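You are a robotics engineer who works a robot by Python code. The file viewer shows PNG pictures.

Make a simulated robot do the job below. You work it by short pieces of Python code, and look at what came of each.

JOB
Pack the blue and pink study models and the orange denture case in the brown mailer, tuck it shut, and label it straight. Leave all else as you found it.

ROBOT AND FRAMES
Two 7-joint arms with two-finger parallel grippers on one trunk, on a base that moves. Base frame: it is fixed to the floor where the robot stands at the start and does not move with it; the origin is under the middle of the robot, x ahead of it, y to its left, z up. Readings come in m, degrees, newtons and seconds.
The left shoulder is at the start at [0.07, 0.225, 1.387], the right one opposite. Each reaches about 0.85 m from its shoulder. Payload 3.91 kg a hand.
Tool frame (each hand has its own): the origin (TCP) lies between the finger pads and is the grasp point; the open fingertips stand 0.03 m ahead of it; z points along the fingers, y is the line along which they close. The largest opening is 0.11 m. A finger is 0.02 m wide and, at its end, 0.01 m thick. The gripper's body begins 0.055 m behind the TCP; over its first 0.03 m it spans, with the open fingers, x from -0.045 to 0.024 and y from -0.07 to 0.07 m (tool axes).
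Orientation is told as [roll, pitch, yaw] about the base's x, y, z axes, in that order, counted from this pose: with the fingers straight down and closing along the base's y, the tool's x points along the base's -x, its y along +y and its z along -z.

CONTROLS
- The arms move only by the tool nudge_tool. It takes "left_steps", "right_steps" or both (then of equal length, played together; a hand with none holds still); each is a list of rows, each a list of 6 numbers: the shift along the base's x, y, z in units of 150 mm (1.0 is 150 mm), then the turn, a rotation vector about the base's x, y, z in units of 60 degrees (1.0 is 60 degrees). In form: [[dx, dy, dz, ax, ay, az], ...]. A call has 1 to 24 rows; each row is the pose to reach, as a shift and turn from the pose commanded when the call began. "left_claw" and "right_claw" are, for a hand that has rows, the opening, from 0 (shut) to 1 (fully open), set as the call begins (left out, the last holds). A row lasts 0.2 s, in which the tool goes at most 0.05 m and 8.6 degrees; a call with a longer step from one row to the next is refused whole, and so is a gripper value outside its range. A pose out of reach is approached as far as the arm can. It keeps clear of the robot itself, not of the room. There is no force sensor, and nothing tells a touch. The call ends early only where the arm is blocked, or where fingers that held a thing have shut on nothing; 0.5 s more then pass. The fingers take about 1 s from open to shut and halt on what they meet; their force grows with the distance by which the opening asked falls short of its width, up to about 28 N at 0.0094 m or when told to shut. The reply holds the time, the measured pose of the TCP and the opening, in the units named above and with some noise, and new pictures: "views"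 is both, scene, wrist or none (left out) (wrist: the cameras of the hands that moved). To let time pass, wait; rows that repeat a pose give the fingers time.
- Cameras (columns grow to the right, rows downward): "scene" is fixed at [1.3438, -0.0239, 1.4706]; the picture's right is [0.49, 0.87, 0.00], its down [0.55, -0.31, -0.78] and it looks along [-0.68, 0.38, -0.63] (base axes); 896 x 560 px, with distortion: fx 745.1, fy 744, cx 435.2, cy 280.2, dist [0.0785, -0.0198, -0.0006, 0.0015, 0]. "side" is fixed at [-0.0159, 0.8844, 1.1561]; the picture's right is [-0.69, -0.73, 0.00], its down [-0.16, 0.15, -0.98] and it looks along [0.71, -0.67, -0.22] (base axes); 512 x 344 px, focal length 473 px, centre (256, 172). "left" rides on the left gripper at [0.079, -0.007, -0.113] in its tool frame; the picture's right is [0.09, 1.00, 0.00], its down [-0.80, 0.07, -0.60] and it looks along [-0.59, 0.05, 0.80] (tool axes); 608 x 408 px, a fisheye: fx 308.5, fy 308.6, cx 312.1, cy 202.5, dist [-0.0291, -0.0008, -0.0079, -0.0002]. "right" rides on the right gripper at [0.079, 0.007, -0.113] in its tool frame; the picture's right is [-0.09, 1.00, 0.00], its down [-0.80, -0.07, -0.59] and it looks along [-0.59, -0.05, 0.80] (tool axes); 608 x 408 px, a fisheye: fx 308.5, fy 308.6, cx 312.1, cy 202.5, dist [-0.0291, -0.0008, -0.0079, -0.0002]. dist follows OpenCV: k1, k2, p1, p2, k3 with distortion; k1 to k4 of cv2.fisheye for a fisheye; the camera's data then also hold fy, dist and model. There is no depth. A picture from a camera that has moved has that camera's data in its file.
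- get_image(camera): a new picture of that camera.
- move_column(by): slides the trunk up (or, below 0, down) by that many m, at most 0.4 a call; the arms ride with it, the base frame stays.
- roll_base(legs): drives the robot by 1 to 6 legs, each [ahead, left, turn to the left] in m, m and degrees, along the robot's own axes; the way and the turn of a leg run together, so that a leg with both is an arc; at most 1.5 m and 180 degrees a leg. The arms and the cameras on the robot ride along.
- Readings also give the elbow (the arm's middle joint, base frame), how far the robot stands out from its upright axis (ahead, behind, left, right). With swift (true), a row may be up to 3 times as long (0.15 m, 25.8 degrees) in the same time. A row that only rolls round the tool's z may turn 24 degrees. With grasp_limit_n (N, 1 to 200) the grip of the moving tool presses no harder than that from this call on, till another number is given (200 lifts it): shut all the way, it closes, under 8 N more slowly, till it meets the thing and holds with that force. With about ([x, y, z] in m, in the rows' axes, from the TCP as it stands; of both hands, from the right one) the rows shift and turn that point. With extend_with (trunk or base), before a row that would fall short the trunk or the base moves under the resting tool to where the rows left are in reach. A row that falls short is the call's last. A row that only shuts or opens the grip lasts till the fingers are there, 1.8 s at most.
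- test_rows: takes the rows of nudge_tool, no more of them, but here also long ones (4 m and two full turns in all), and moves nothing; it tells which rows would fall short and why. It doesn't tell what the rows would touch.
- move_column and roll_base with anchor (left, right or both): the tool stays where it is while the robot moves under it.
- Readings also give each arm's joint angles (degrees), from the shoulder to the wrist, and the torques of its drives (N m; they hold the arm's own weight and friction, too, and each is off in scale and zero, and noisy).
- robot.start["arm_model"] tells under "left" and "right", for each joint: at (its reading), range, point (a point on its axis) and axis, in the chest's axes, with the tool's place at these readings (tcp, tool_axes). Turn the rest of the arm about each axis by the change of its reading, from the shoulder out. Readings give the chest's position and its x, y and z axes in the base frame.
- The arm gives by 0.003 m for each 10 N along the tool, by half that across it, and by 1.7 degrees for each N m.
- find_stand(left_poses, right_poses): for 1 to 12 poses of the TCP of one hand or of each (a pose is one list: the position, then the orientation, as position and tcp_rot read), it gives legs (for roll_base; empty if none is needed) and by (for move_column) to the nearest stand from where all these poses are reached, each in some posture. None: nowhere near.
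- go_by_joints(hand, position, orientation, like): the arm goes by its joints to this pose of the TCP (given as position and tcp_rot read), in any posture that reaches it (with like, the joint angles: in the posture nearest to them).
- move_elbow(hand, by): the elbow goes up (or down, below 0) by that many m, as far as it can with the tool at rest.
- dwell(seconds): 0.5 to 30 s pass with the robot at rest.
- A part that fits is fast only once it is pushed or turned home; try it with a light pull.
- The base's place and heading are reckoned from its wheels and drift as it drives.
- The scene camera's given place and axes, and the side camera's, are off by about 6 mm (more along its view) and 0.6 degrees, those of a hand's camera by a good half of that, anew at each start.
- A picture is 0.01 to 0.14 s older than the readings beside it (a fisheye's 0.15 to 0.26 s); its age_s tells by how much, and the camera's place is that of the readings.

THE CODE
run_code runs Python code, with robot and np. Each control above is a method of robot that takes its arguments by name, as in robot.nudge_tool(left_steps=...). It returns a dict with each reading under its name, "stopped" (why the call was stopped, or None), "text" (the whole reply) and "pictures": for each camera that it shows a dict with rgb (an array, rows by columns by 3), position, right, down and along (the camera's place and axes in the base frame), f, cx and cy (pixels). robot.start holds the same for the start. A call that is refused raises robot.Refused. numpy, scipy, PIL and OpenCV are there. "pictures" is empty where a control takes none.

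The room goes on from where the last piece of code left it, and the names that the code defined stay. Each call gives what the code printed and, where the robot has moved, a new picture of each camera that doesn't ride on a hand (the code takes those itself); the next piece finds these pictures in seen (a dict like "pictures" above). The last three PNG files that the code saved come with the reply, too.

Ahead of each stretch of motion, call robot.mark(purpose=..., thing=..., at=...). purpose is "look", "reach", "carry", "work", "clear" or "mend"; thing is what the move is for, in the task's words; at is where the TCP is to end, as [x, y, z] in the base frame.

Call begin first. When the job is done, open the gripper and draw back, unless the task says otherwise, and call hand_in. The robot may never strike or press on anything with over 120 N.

Request:
begin()

```text
The code runs in /workdir/runs/start0.
clock: 0.0
left_position: [0.3506, 0.4229, 0.9728]
left_tcp_rot: [-0.1, 0.2, 0.1]
left_gripper_width: 0.11
left_joint angles: [-6.9, 0.7, 29.5, 111.2, 14.9, -105.9, -43.7]
left_joint torques: [6.78, 4.61, 0.53, 10.51, 0.0, 0.0, -0.07]
left_elbow: [0.0518, 0.2381, 1.0861]
right_position: [0.3757, 0.0319, 1.0257]
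right_tcp_rot: [-0.1, 0.0, 0.0]
right_gripper_width: 0.11
right_joint angles: [5.8, -4.0, -40.7, 106.6, 2.0, -113.5, 39.1]
right_joint torques: [7.74, -6.6, 0.39, 8.56, -0.05, -0.04, -0.07]
right_elbow: [0.1154, -0.1936, 1.089]
trunk travel left (down, up): [-0.882, 0.058]
robot x, y, heading: [0.002, 0.001, -0.0]
stands out: [0.427, 0.265, 0.493, 0.286]
chest position: [0.0037, 0.0029, 1.3861]
chest axes: [[1.0, 0.0, -0.0025], [0.0, 1.0, -0.0014], [0.0025, 0.0014, 1.0]]
at 0 s; pictures: scene, side
```

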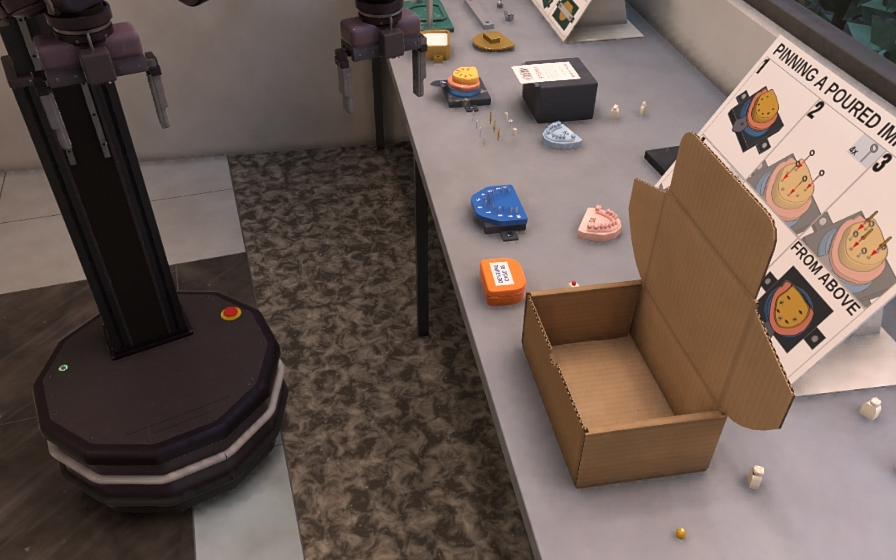

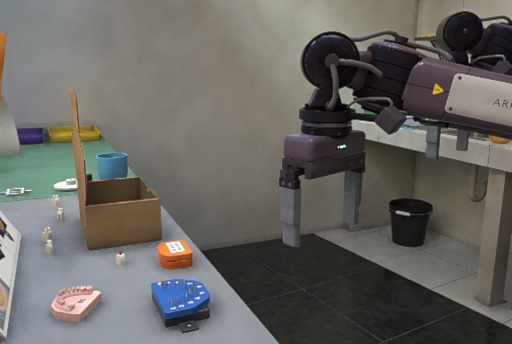

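```python
from PIL import Image
import cv2, json
s=robot.start
print(s.keys())
print(s['arm_model'])
for k,v in s['pictures'].items():
    print(k,{a:b for a,b in v.items() if a!='rgb'})
def save(img,name,box=None,sc=1):
    if box is not None:
        x0,y0,x1,y1=box; img=img[y0:y1,x0:x1]
    if sc!=1: img=cv2.resize(img,None,fx=sc,fy=sc,interpolation=cv2.INTER_CUBIC)
    Image.fromarray(img).save(name)
S0=s['pictures']['scene'];D0=s['pictures']['side']
save(S0['rgb'],'a.png',(400,0,700,330),4)
save(S0['rgb'],'b.png',(490,110,850,520),3)
save(D0['rgb'],'c.png',(0,70,280,344),4)
```

```text
dict_keys(['stopped', 'text', 'clock', 'left_position', 'left_tcp_rot', 'left_gripper_width', 'left_joint angles', 'left_joint torques', 'left_elbow', 'right_position', 'right_tcp_rot', 'right_gripper_width', 'right_joint angles', 'right_joint torques', 'right_elbow', 'trunk travel left (down, up)', 'robot x, y, heading', 'stands out', 'chest position', 'chest axes', 'pictures', 'arm_model'])
{'left': {'at': [-6.94, 0.71, 29.55, 111.2, 14.91, -105.92, -43.67], 'range': [[-66.0, 170.0], [-23.0, 147.0], [-147.0, 147.0], [2.0, 144.0], [-84.0, 84.0], [-115.0, 115.0], [-172.0, 172.0]], 'point': [[0.0666, 0.1531, 0.0006], [0.0666, 0.2231, 0.0007], [0.0559, 0.2244, -0.0887], [0.0483, 0.2371, -0.2991], [0.2943, 0.3706, -0.2416], [0.3464, 0.4203, -0.2208], [0.3466, 0.4204, -0.2758]], 'axis': [[0.0, -1.0, -0.0014], [0.993, 0.0002, -0.1185], [0.1185, -0.0137, 0.9929], [0.4884, -0.8698, -0.0703], [-0.2021, -0.1911, 0.9605], [0.6904, -0.7234, 0.0013], [-0.0039, -0.0018, 1.0]], 'slides': [False, False, False, False, False, False, False], 'tcp': [0.3472, 0.4207, -0.4108], 'tool_axes': [[-1.0, 0.0001, -0.0039], [0.0001, 1.0, 0.0018], [0.0039, 0.0018, -1.0]]}, 'right': {'at': [5.84, -3.96, -40.71, 106.55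, 1.96, -113.49, 39.05], 'range': [[-66.0, 170.0], [-23.0, 147.0], [-147.0, 147.0], [2.0, 144.0], [-84.0, 84.0], [-115.0, 115.0], [-172.0, 172.0]], 'point': [[0.0666, -0.1569, 0.0001], [0.0666, -0.2269, 0.0], [0.0759, -0.2206, -0.0892], [0.1127, -0.1928, -0.2951], [0.3152, -0.0157, -0.1988], [0.3685, 0.0276, -0.1686], [0.3687, 0.0277, -0.2236]], 'axis': [[0.0, -1.0, -0.0014], [-0.9946, 0.0001, -0.1041], [0.1039, 0.0703, -0.9921], [0.6541, -0.7562, 0.0149], [0.313, 0.2528, -0.9155], [0.6302, -0.7765, 0.0011], [0.0039, 0.0017, -1.0]], 'slides': [False, False, False, False, False, False, False], 'tcp': [0.3693, 0.0279, -0.3586], 'tool_axes': [[-1.0, -0.0002, -0.0039], [-0.0002, 1.0, 0.0017], [0.0039, 0.0017, -1.0]]}}
scene {'position': array([ 1.3438, -0.0239,  1.4706]), 'right': array([0.4915, 0.8709, 0.    ]), 'down': array([ 0.5496, -0.3101, -0.7758]), 'along': array([-0.6756,  0.3812, -0.631 ]), 'f': 745.1, 'cx': 435.2, 'cy': 280.2, 'fy': 744.0, 'dist': array([ 0.0785, -0.0198, -0.0006,  0.0015,  0.    ]), 'model': 'radial', 'age_s': 0.065}
right {'position': array([0.2959, 0.0375, 1.1383]), 'right': array([ 8.760e-02,  9.961e-01, -5.000e-04]), 'down': array([ 0.8013, -0.0701,  0.5941]), 'along': array([ 0.5919, -0.0525, -0.8044]), 'f': 308.5, 'cx': 312.1, 'cy': 202.5, 'fy': 308.6, 'dist': array([-0.0291, -0.0008, -0.0079, -0.0002]), 'model': 'fisheye', 'age_s': 0.218}
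left {'position': array([0.2746, 0.4165, 1.0851]), 'right': array([-0.0882,  0.9961, -0.0017]), 'down': array([0.8022, 0.072 , 0.5927]), 'along': array([ 0.5905,  0.0509, -0.8055]), 'f': 308.5, 'cx': 312.1, 'cy': 202.5, 'fy': 308.6, 'dist': array([-0.0291, -0.0008, -0.0079, -0.0002]), 'model': 'fisheye', 'age_s': 0.204}
side {'position': array([-0.0159,  0.8844,  1.1561]), 'right': array([-0.6856, -0.728 ,  0.    ]), 'down': array([-0.1614,  0.152 , -0.9751]), 'along': array([ 0.7099, -0.6685, -0.2217]), 'f': 472.6, 'cx': 256.0, 'cy': 172.0, 'age_s': 0.054}
at 0 s; pictures: a.png, b.png, c.png
```

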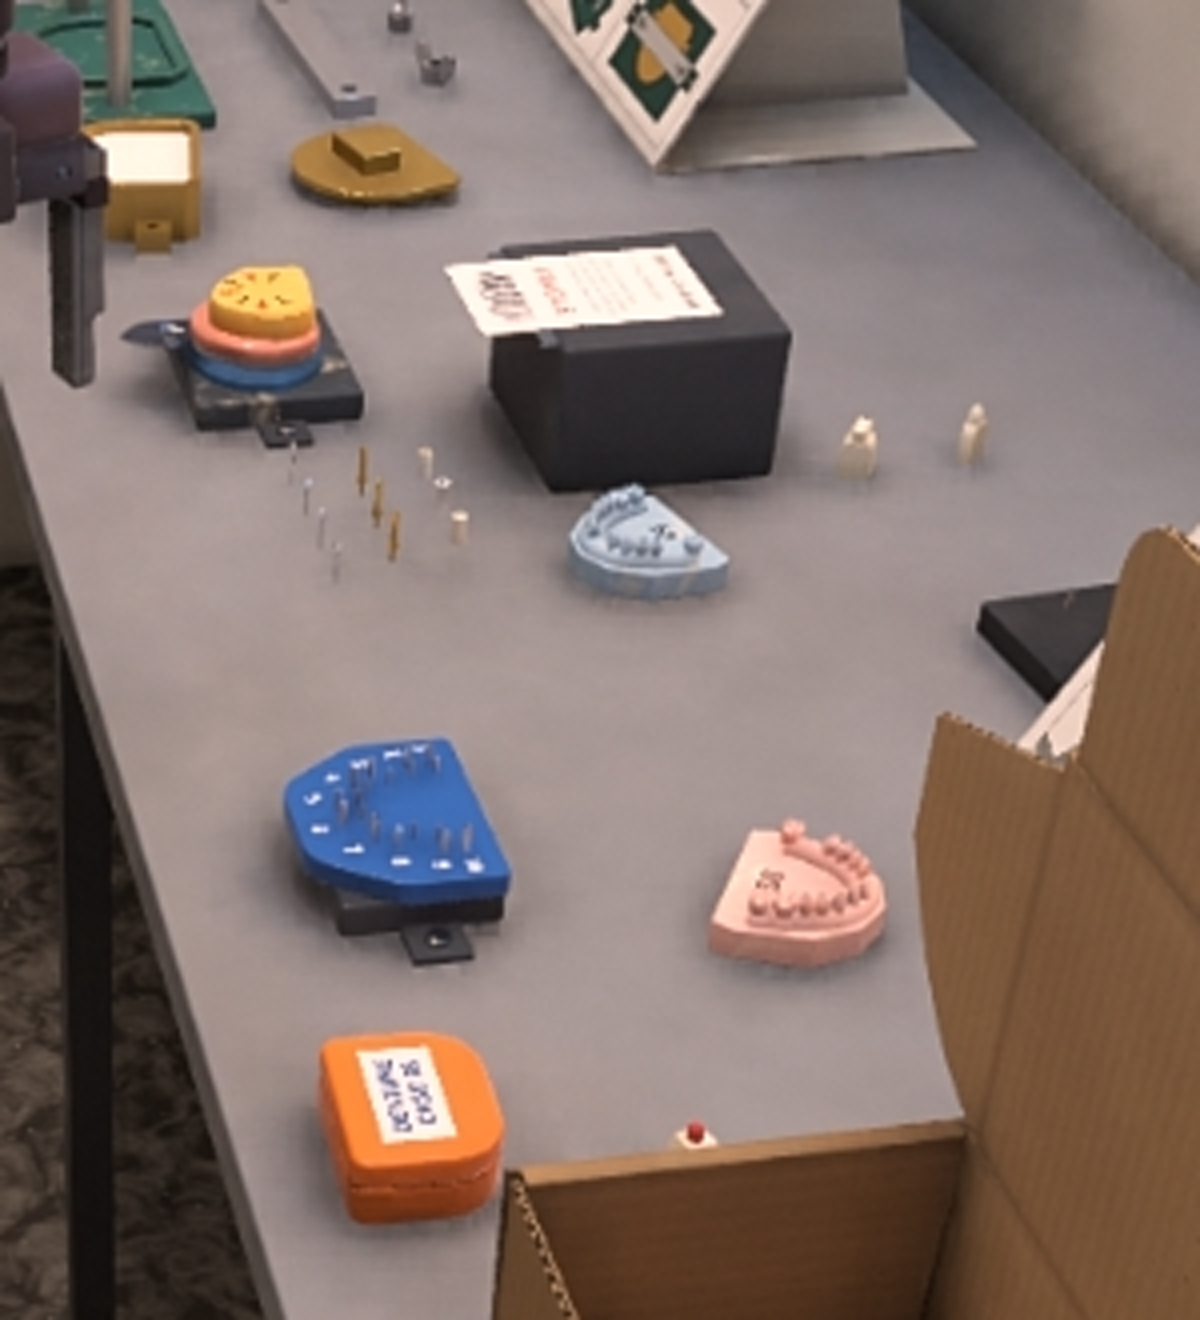

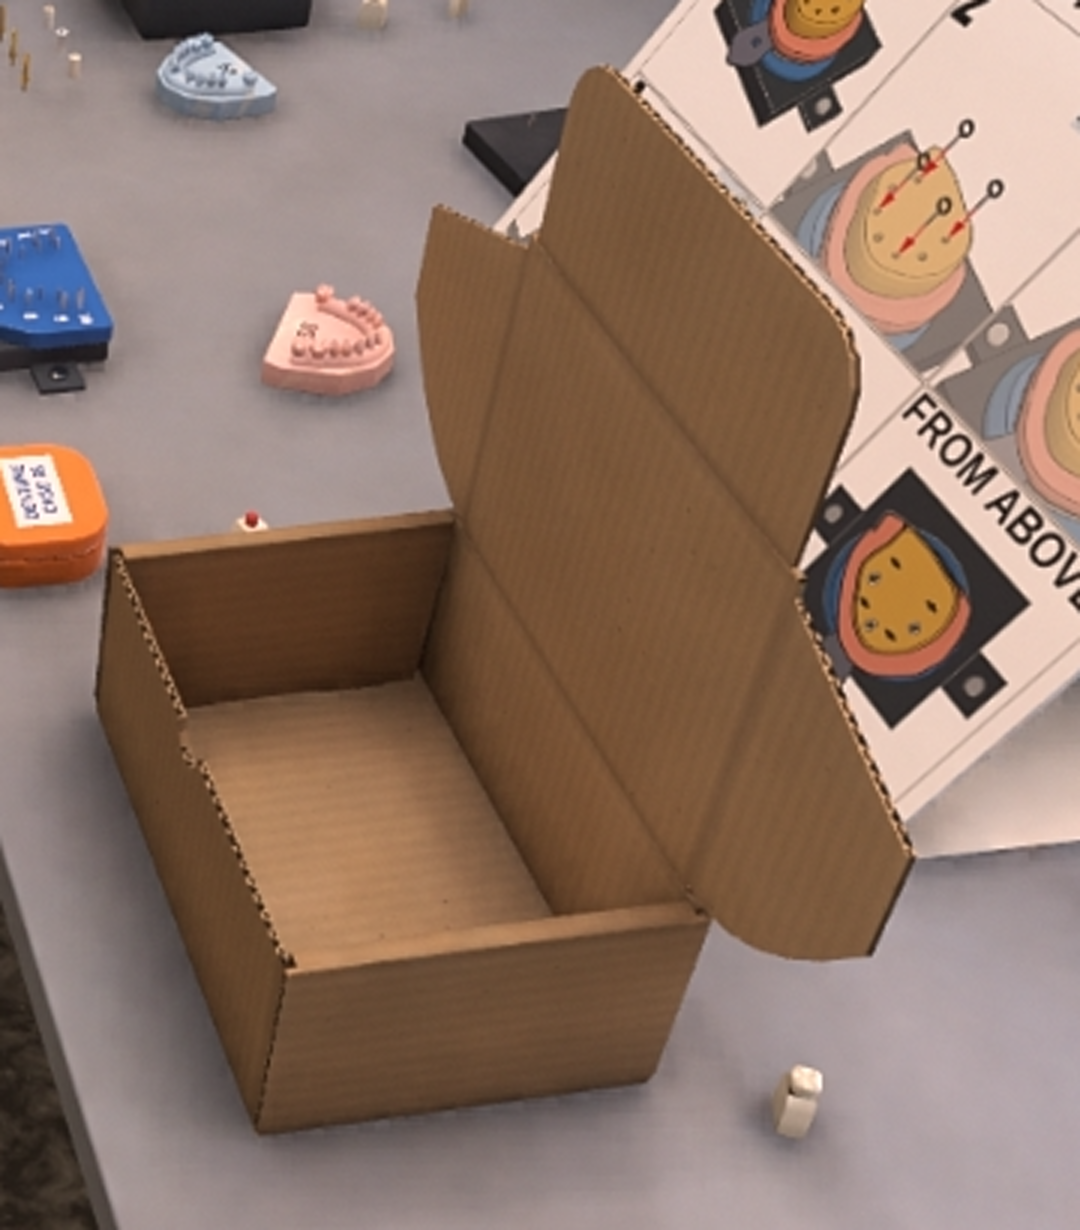

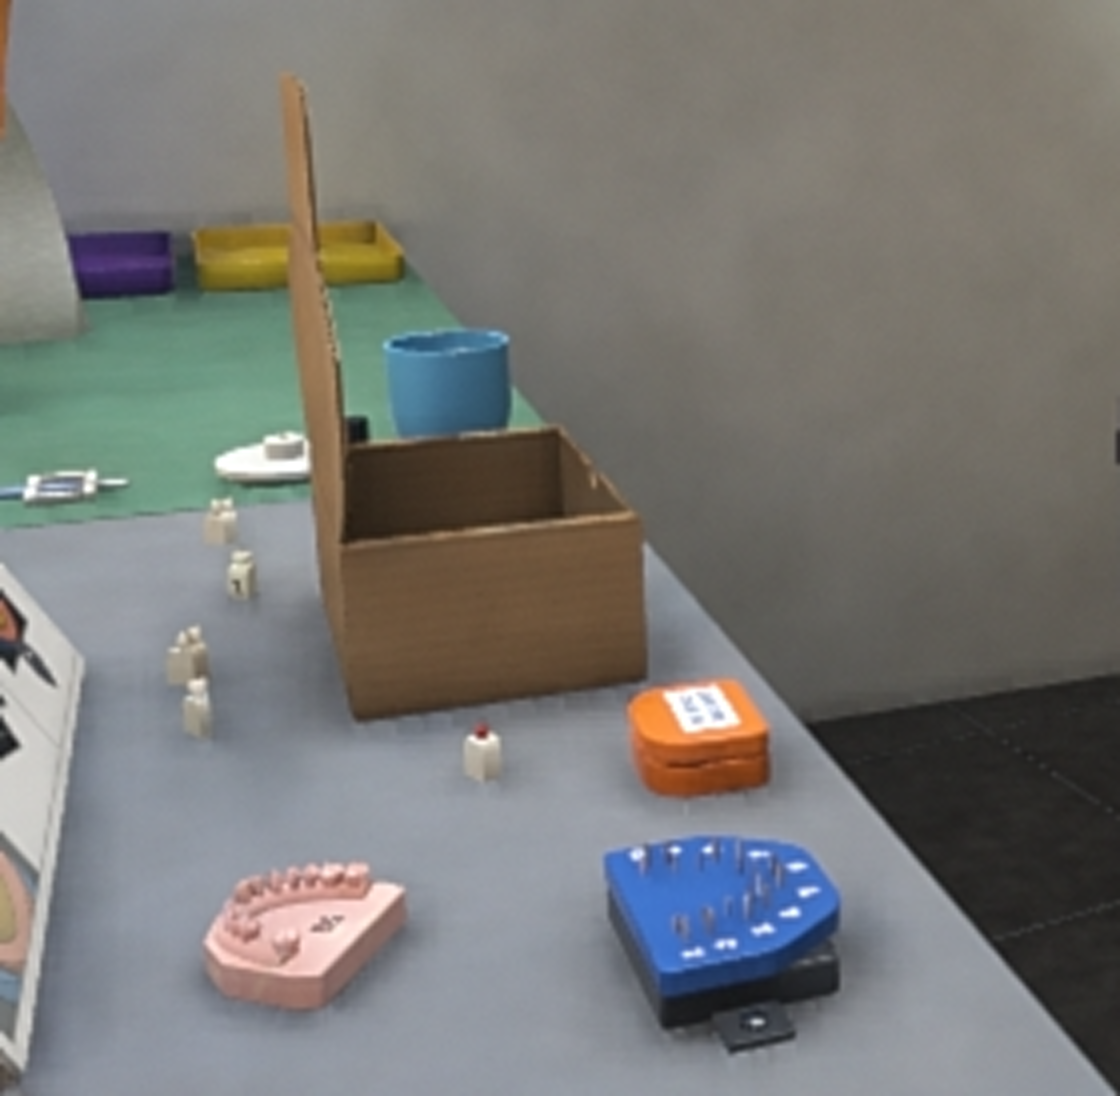

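```python
def ray(c,u,v):
    K=np.array([[c['f'],0,c['cx']],[0,c.get('fy',c['f']),c['cy']],[0,0,1.]])
    p=np.array([[[u,v]]],float)
    m=c.get('model')
    if m=='fisheye': n=cv2.fisheye.undistortPoints(p,K,np.array(c['dist'],float))[0,0]
    elif m=='radial': n=cv2.undistortPoints(p,K,np.array(c['dist'],float))[0,0]
    else: n=np.array([(u-c['cx'])/c['f'],(v-c['cy'])/c['f']])
    d=n[0]*np.array(c['right'])+n[1]*np.array(c['down'])+np.array(c['along'])
    return np.array(c['position'],float),d/np.linalg.norm(d)
def proj(c,P):
    P=np.atleast_2d(np.array(P,float))
    R=np.array([c['right'],c['down'],c['along']],float)
    q=(P-np.array(c['position']))@R.T
    K=np.array([[c['f'],0,c['cx']],[0,c.get('fy',c['f']),c['cy']],[0,0,1.]])
    m=c.get('model')
    if m=='fisheye':
        r=np.hypot(q[:,0],q[:,1]); th=np.arctan2(r,q[:,2]); k=c['dist']
        td=th*(1+k[0]*th**2+k[1]*th**4+k[2]*th**6+k[3]*th**8)
        x=td*q[:,0]/np.maximum(r,1e-12); y=td*q[:,1]/np.maximum(r,1e-12)
        o=np.c_[K[0,0]*x+K[0,2],K[1,1]*y+K[1,2]]
    else:
        o=cv2.projectPoints(q,np.zeros(3),np.zeros(3),K,np.array(c['dist'],float) if m=='radial' else np.zeros(5))[0][:,0]
    return o if len(o)>1 else o[0]
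def tri(*obs):
    A=np.zeros((3,3));b=np.zeros(3);rs=[]
    for c,u,v in obs:
        o,d=ray(c,u,v);M=np.eye(3)-np.outer(d,d);A+=M;b+=M@o;rs.append((o,M))
    P=np.linalg.solve(A,b)
    return P,[round(float(np.linalg.norm(M@(P-o))),4) for o,M in rs]
def onz(c,u,v,z):
    o,d=ray(c,u,v);return o+d*(z-o[2])/d[2]
np.set_printoptions(precision=4,suppress=True,linewidth=150)
def A_(x,y): return (S0,400+(x+.5)/4-.5,(y+.5)/4-.5)
def B_(x,y): return (S0,490+(x+.5)/3-.5,110+(y+.5)/3-.5)
def C_(x,y): return (D0,(x+.5)/4-.5,70+(y+.5)/4-.5)
pts={'topFL':(B_(112,549),C_(640,516)),'topBL':(B_(458,512),C_(342,543)),'topFR':(B_(288,970),C_(558,427)),'topBR':(B_(708,915),C_(346,445)),
'botFL':(B_(97,706),C_(648,676)),'red':(A_(696,1132),C_(482,732)),'orangelabel':(A_(405,1094),C_(702,707)),'pinknum':(A_(770,880),C_(326,924)),
'tab':(A_(438,938),C_(0,0))}
for k,v in pts.items(): print(k,*tri(*v))
L0=s['pictures']['left'];R0=s['pictures']['right']
save(L0['rgb'],'a.png',None,2);save(R0['rgb'],'b.png',None,2)
```

```text
topFL [0.7952 0.4017 0.8919] [0.0093, 0.0093]
topBL [0.8505 0.5322 0.895 ] [0.0091, 0.0091]
topFR [0.9999 0.3296 0.8919] [0.0079, 0.0079]
topBR [1.0502 0.4489 0.8971] [0.0168, 0.0168]
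botFL [0.7959 0.4013 0.8055] [0.0095, 0.0095]
red [0.7463 0.519  0.8241] [0.0093, 0.0093]
orangelabel [0.6851 0.4408 0.8309] [0.0093, 0.0093]
pinknum [0.6334 0.6416 0.8178] [0.0097, 0.0097]
tab [0.8561 0.4989 1.0772] [0.1575, 0.1575]
at 0 s; pictures: a.png, b.png
```

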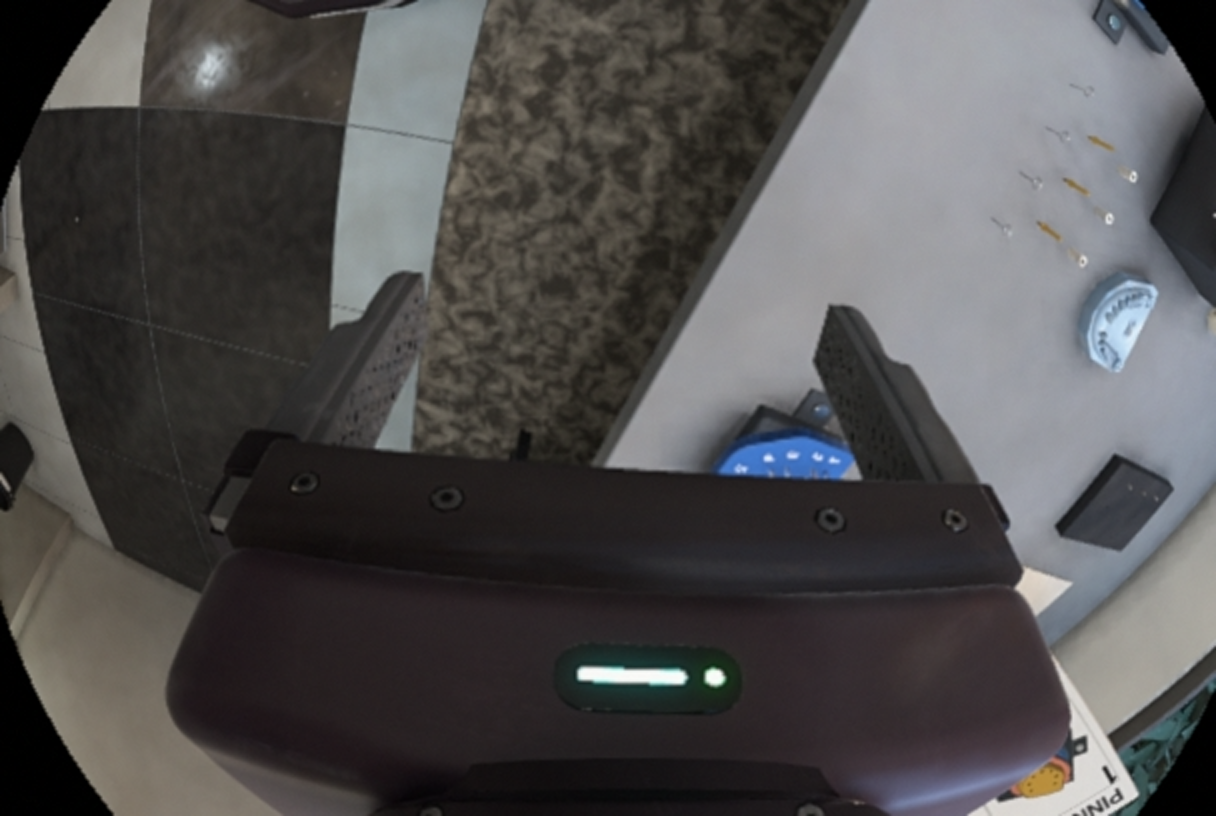

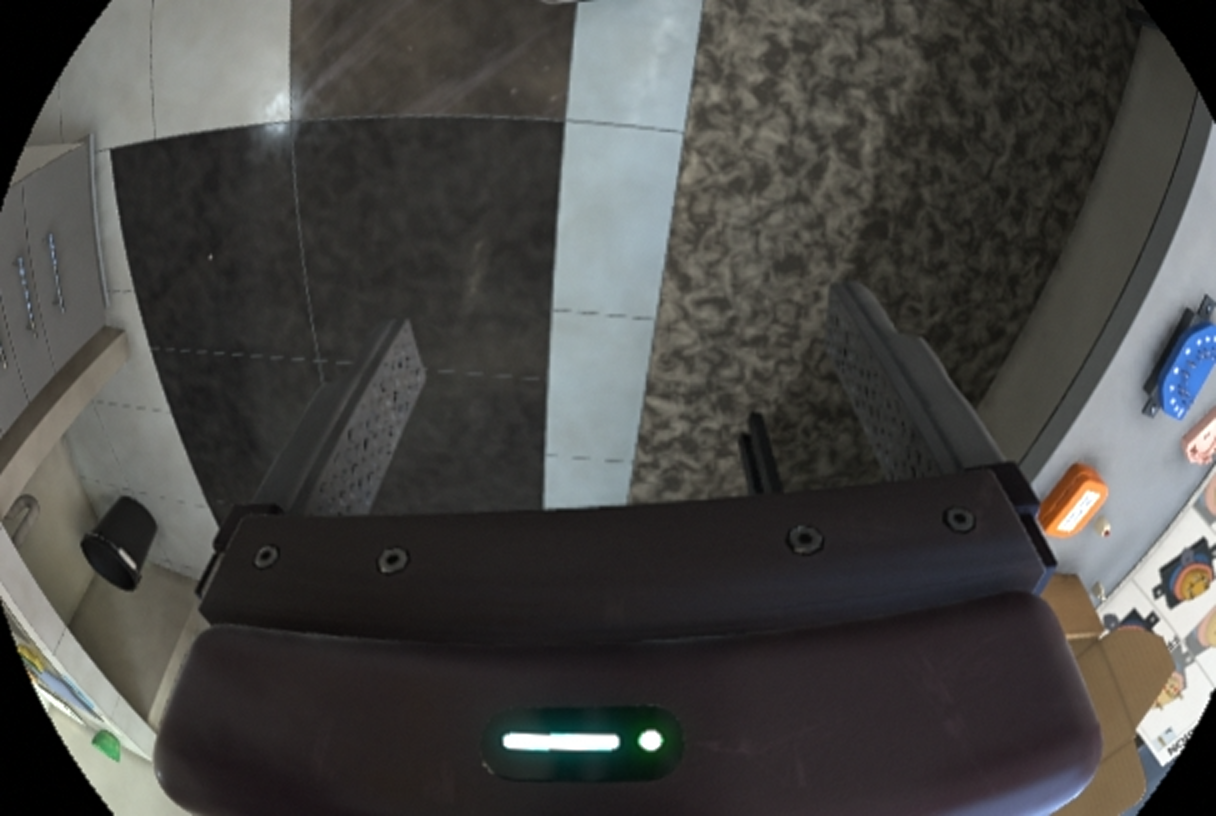

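```python
def grab(cam,n=6):
    ims=[]
    for i in range(n):
        r=robot.get_image(camera=cam); c=r['pictures'][cam]; ims.append(c['rgb'].astype(float))
    c=dict(c); c['rgb']=np.clip(np.mean(ims,0)+.5,0,255).astype(np.uint8); c['r']=r; c['name']=cam
    return c
S0=grab('scene');D0=grab('side');L0=grab('left');R0=grab('right')
print(S0['r']['text'])
def zoom(c,name,box,sc,gamma=1.0,step=None,pts=None,lines=None):
    img=c['rgb'] if isinstance(c,dict) else c
    x0,y0,x1,y1=box
    im=cv2.resize(img[y0:y1,x0:x1],None,fx=sc,fy=sc,interpolation=cv2.INTER_CUBIC)
    if gamma!=1: im=(255*(im/255.)**gamma).astype(np.uint8)
    im=np.ascontiguousarray(im)
    step=step or (10 if sc>=5 else 20)
    for x in range((x0//step+1)*step,x1,step):
        X=int((x-x0+.5)*sc); cv2.line(im,(X,0),(X,8),(255,255,0),1); cv2.putText(im,str(x),(X-12,20),0,.38,(255,255,0),1)
        for y in range((y0//step+1)*step,y1,step):
            Y=int((y-y0+.5)*sc); im[Y,X]=(0,255,255)
    for y in range((y0//step+1)*step,y1,step):
        Y=int((y-y0+.5)*sc); cv2.line(im,(0,Y),(8,Y),(255,255,0),1); cv2.putText(im,str(y),(10,Y+4),0,.38,(255,255,0),1)
    f=lambda p:(int(round((p[0]-x0+.5)*sc-.5)),int(round((p[1]-y0+.5)*sc-.5)))
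    if pts is not None:
        for p in np.atleast_2d(pts): cv2.circle(im,f(p),3,(255,0,0),1)
    if lines is not None:
        for l in lines:
            for p,q in zip(l[:-1],l[1:]): cv2.line(im,f(p),f(q),(0,255,0),1)
    if name: Image.fromarray(im).save(name)
    return im
from scipy.spatial.transform import Rotation as Rot, Slerp
R_0=np.diag([-1.,1,-1])
def Rtool(rpy): return Rot.from_euler('xyz',rpy,degrees=True).as_matrix()@R_0
def rpy_of(R): return Rot.from_matrix(R@R_0.T).as_euler('xyz',degrees=True)
def tips(r,h):
    p=np.array(r[h+'_position']);R=Rtool(r[h+'_tcp_rot']);w=r[h+'_gripper_width']/2
    return np.array([p+R@np.array([x,sg*(w+t),.03]) for sg in(1,-1) for x in(-.01,.01) for t in (0,.01)])
T=np.r_[tips(s,'left'),tips(s,'right')]
a=zoom(S0,None,(320,30,440,130),7,.7,pts=proj(S0,T));b=zoom(S0,None,(50,80,180,180),7,.7,pts=proj(S0,T))
Image.fromarray(np.hstack([a,b])).save('a.png')
zoom(D0,'b.png',(260,110,500,260),6,.7,pts=proj(D0,T))
zoom(L0,'c.png',(130,0,608,300),3,.7,pts=proj(L0,T[:8]));
```

```text
taken
at 0 s; pictures: a.png, b.png, c.png
```

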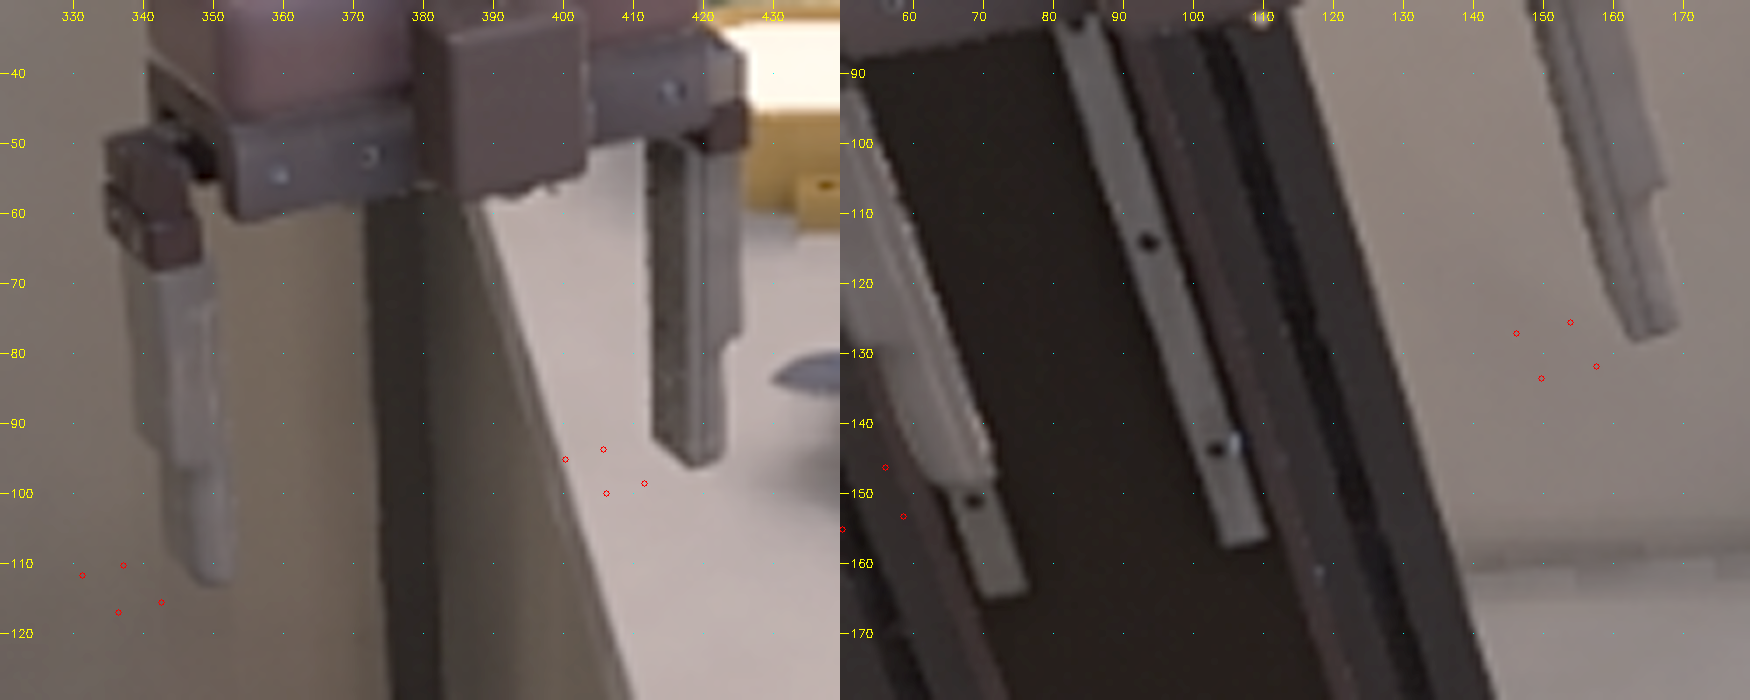

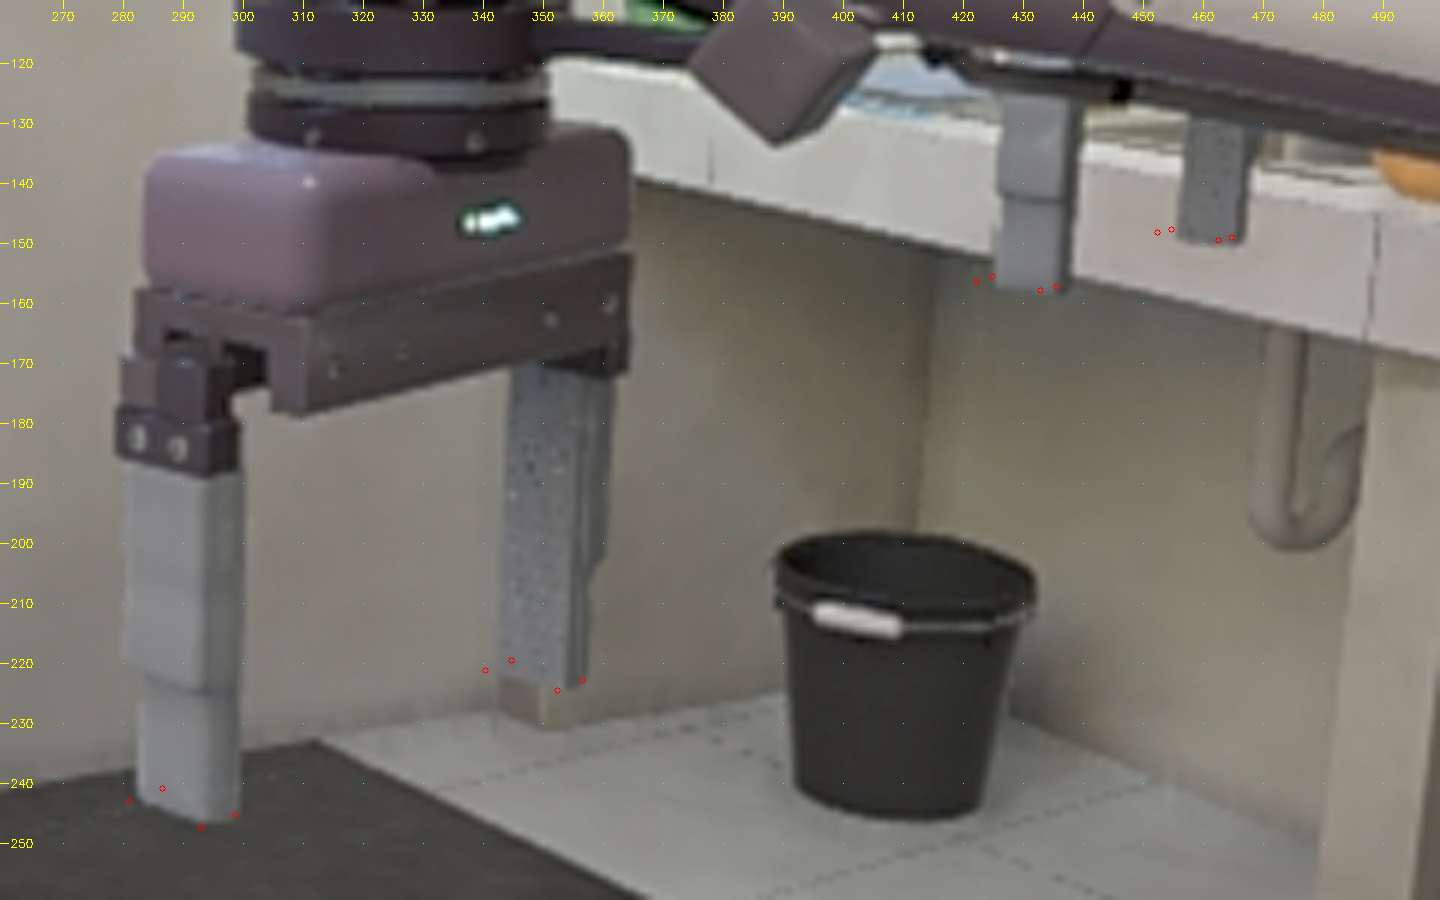

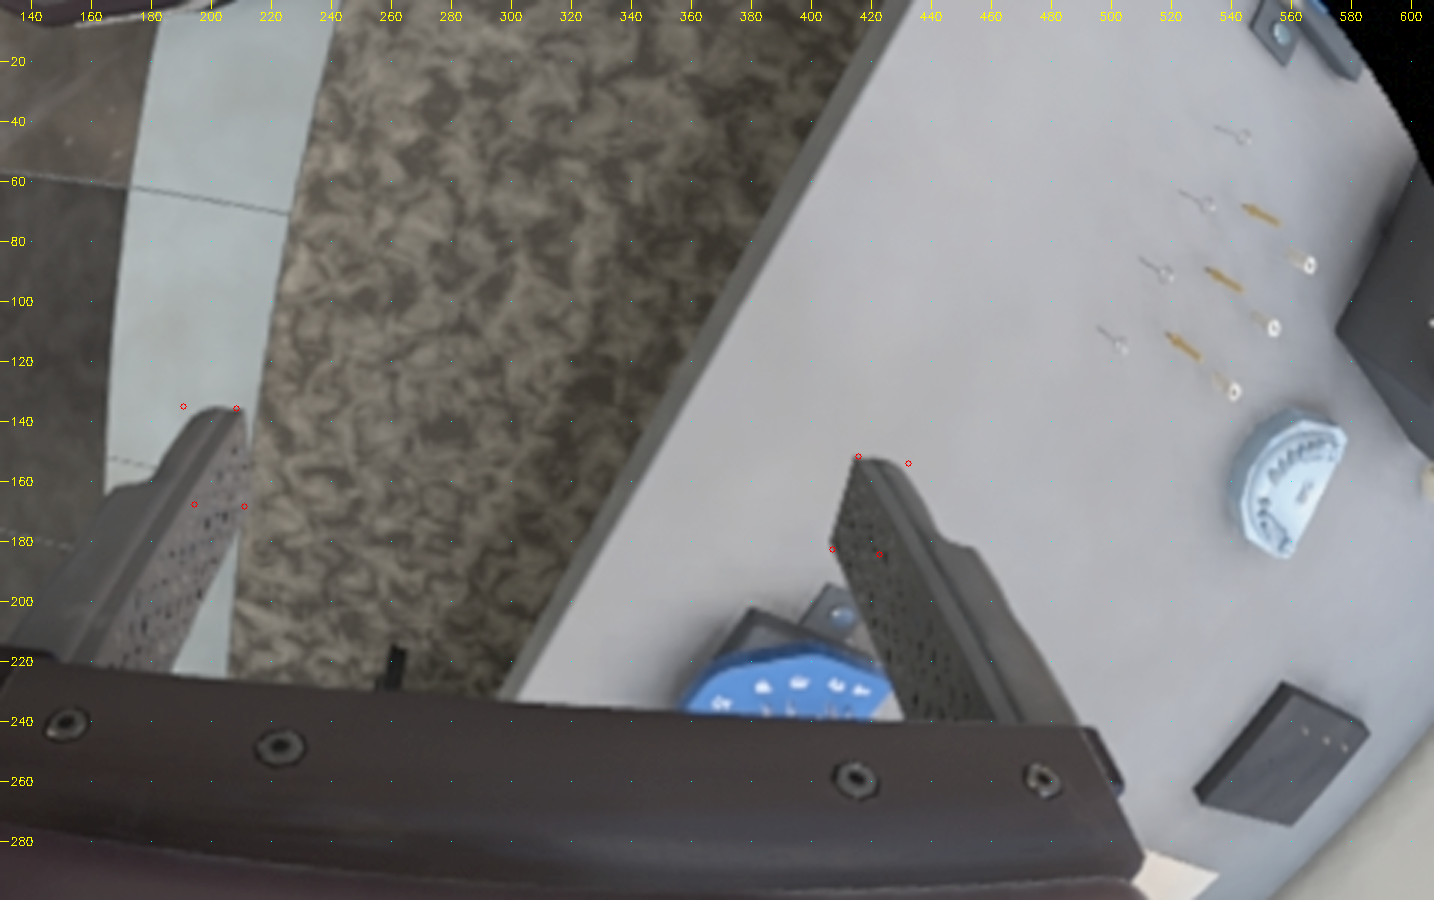

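```python
zoom(S0,'a.png',(425,50,690,180),6,.8)
zoom(S0,'b.png',(510,270,810,500),5,.7)
zoom(D0,'c.png',(40,160,220,344),7,.7);
```

```text
at 0 s; pictures: a.png, b.png, c.png
```

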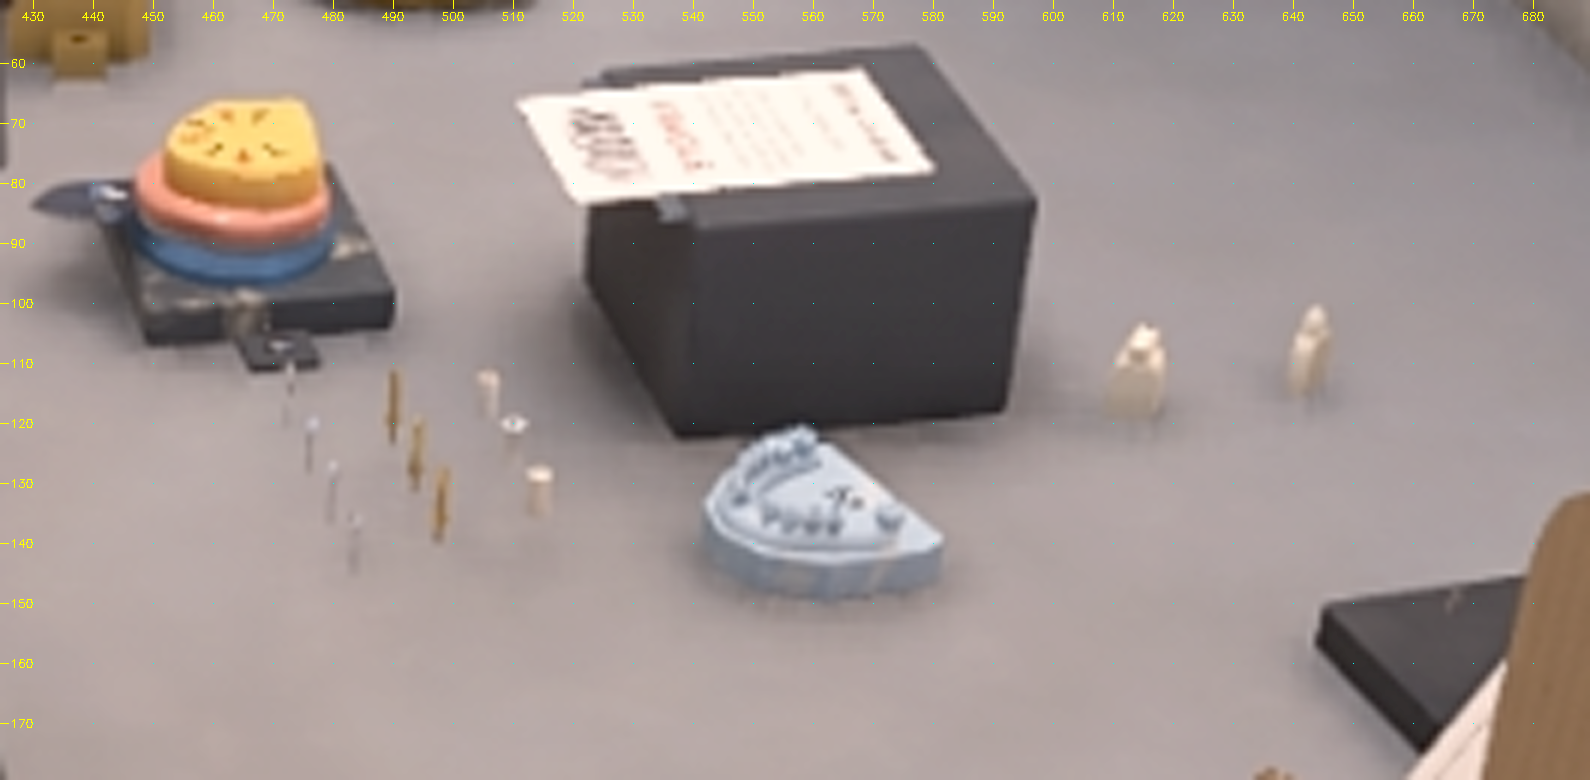

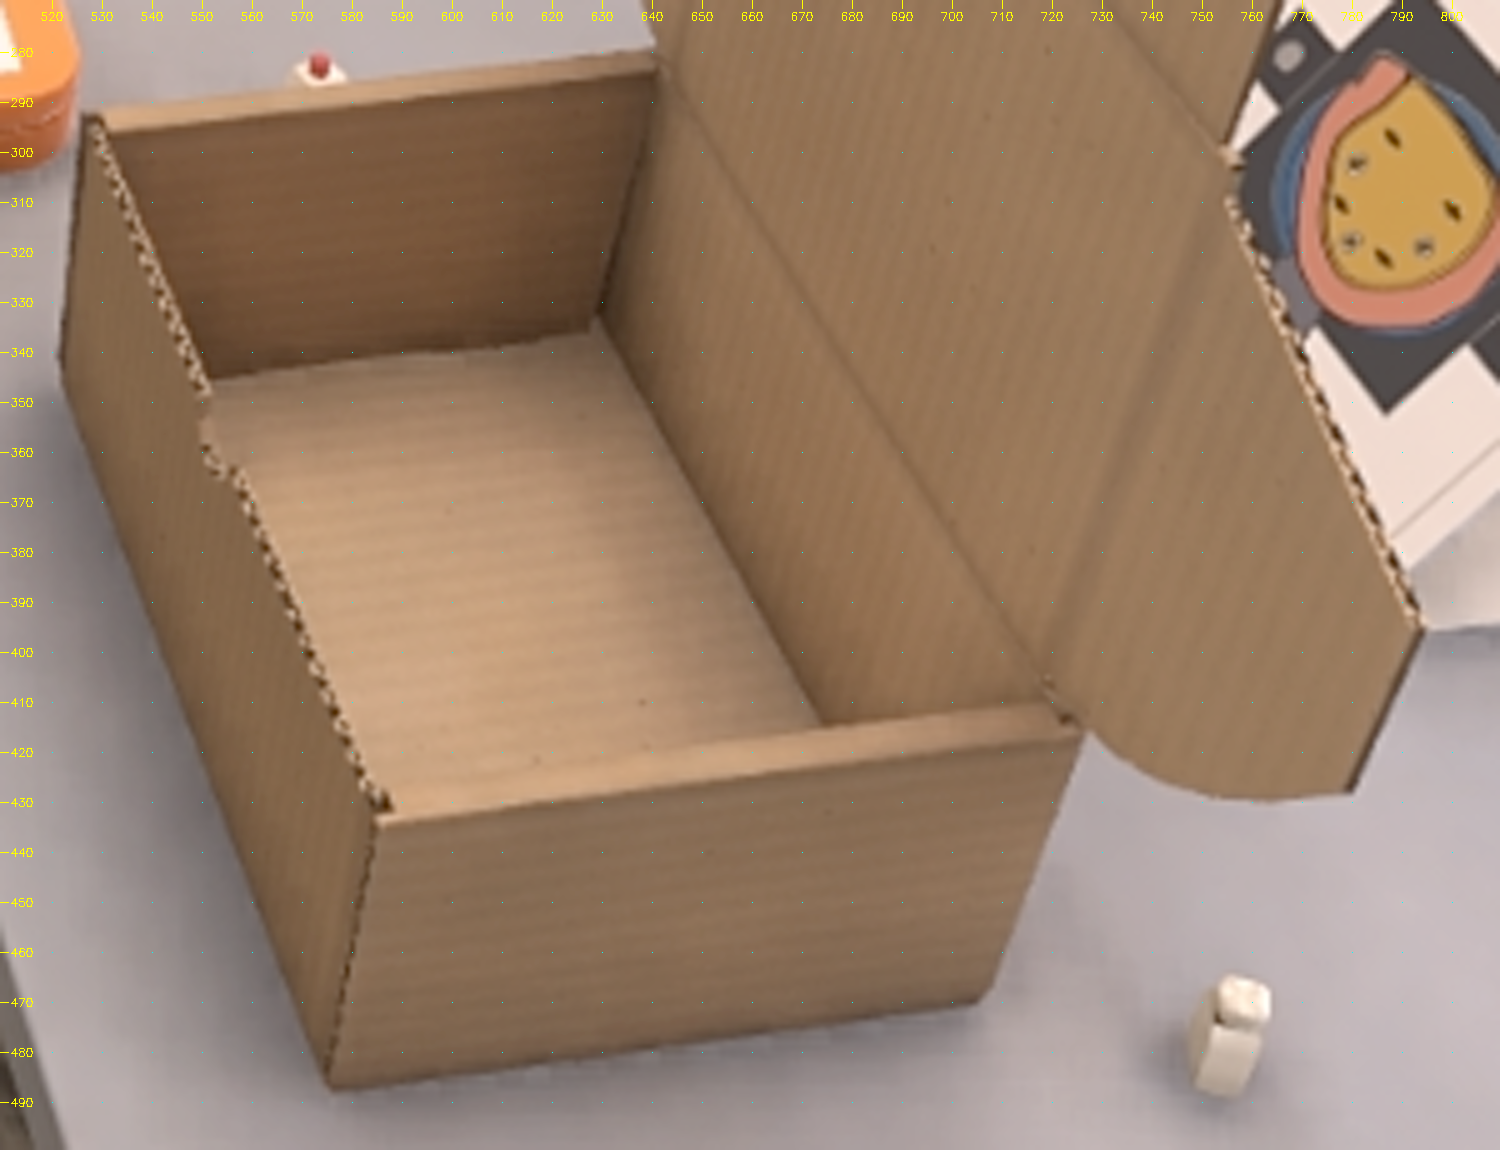

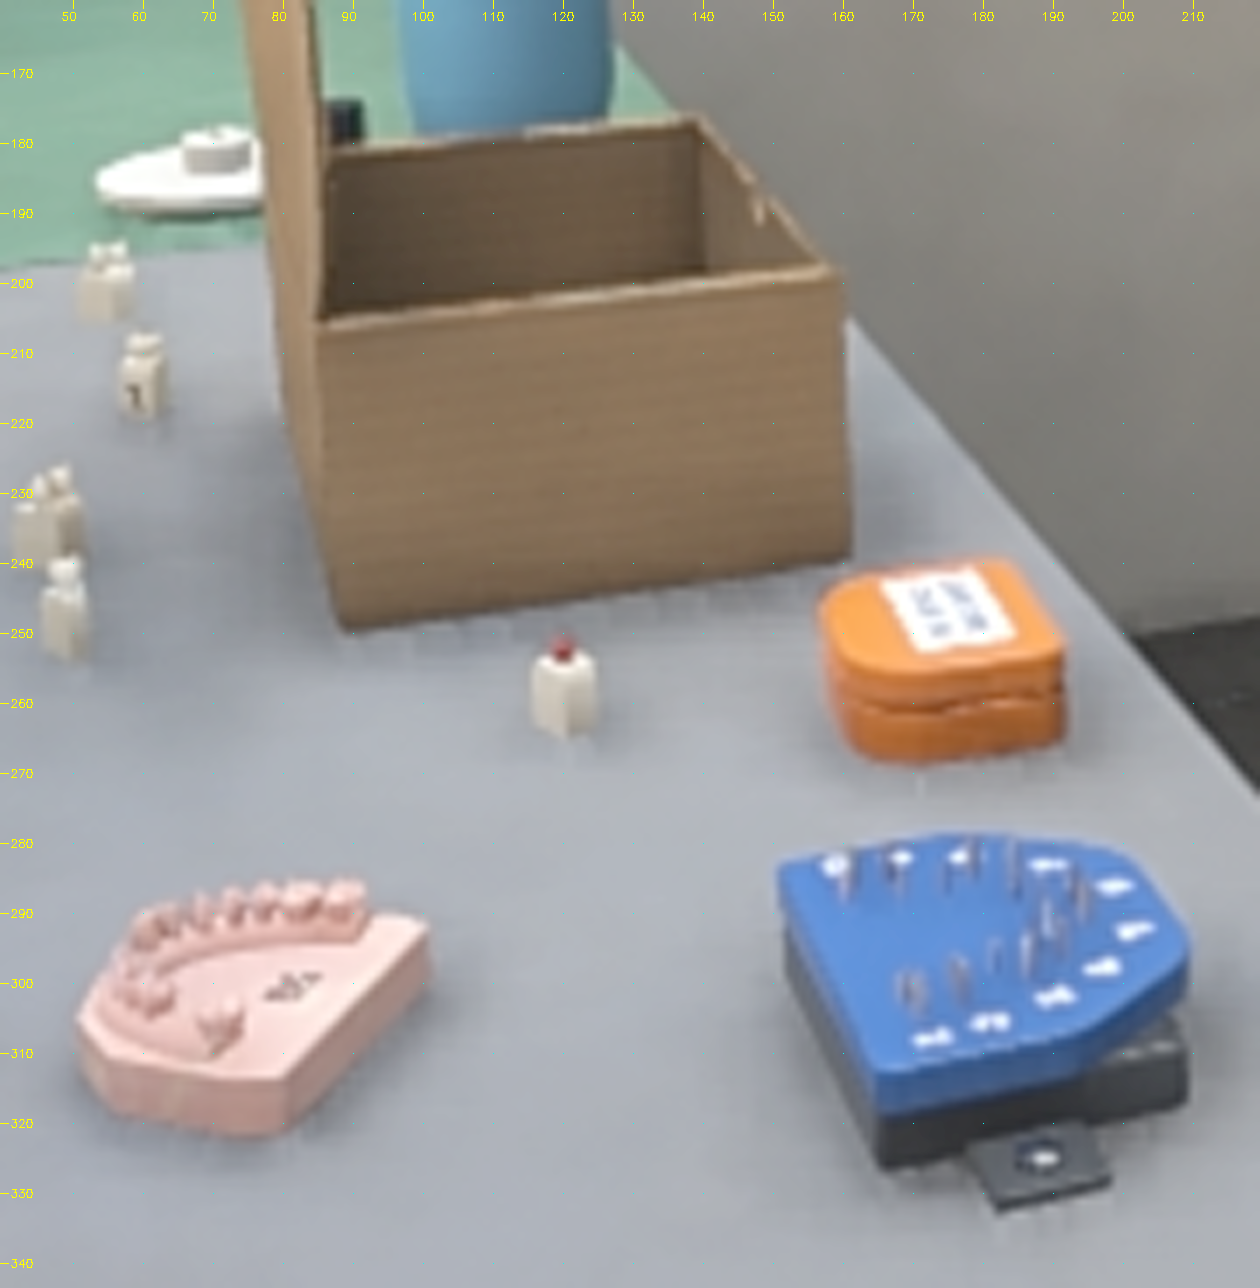

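```python
zoom(S0,'a.png',(610,120,810,340),6,.7)
zoom(S0,'b.png',(465,175,645,320),8,.8)
zoom(R0,'c.png',(480,130,608,408),5,.7);
```

```text
at 0 s; pictures: a.png, b.png, c.png
```

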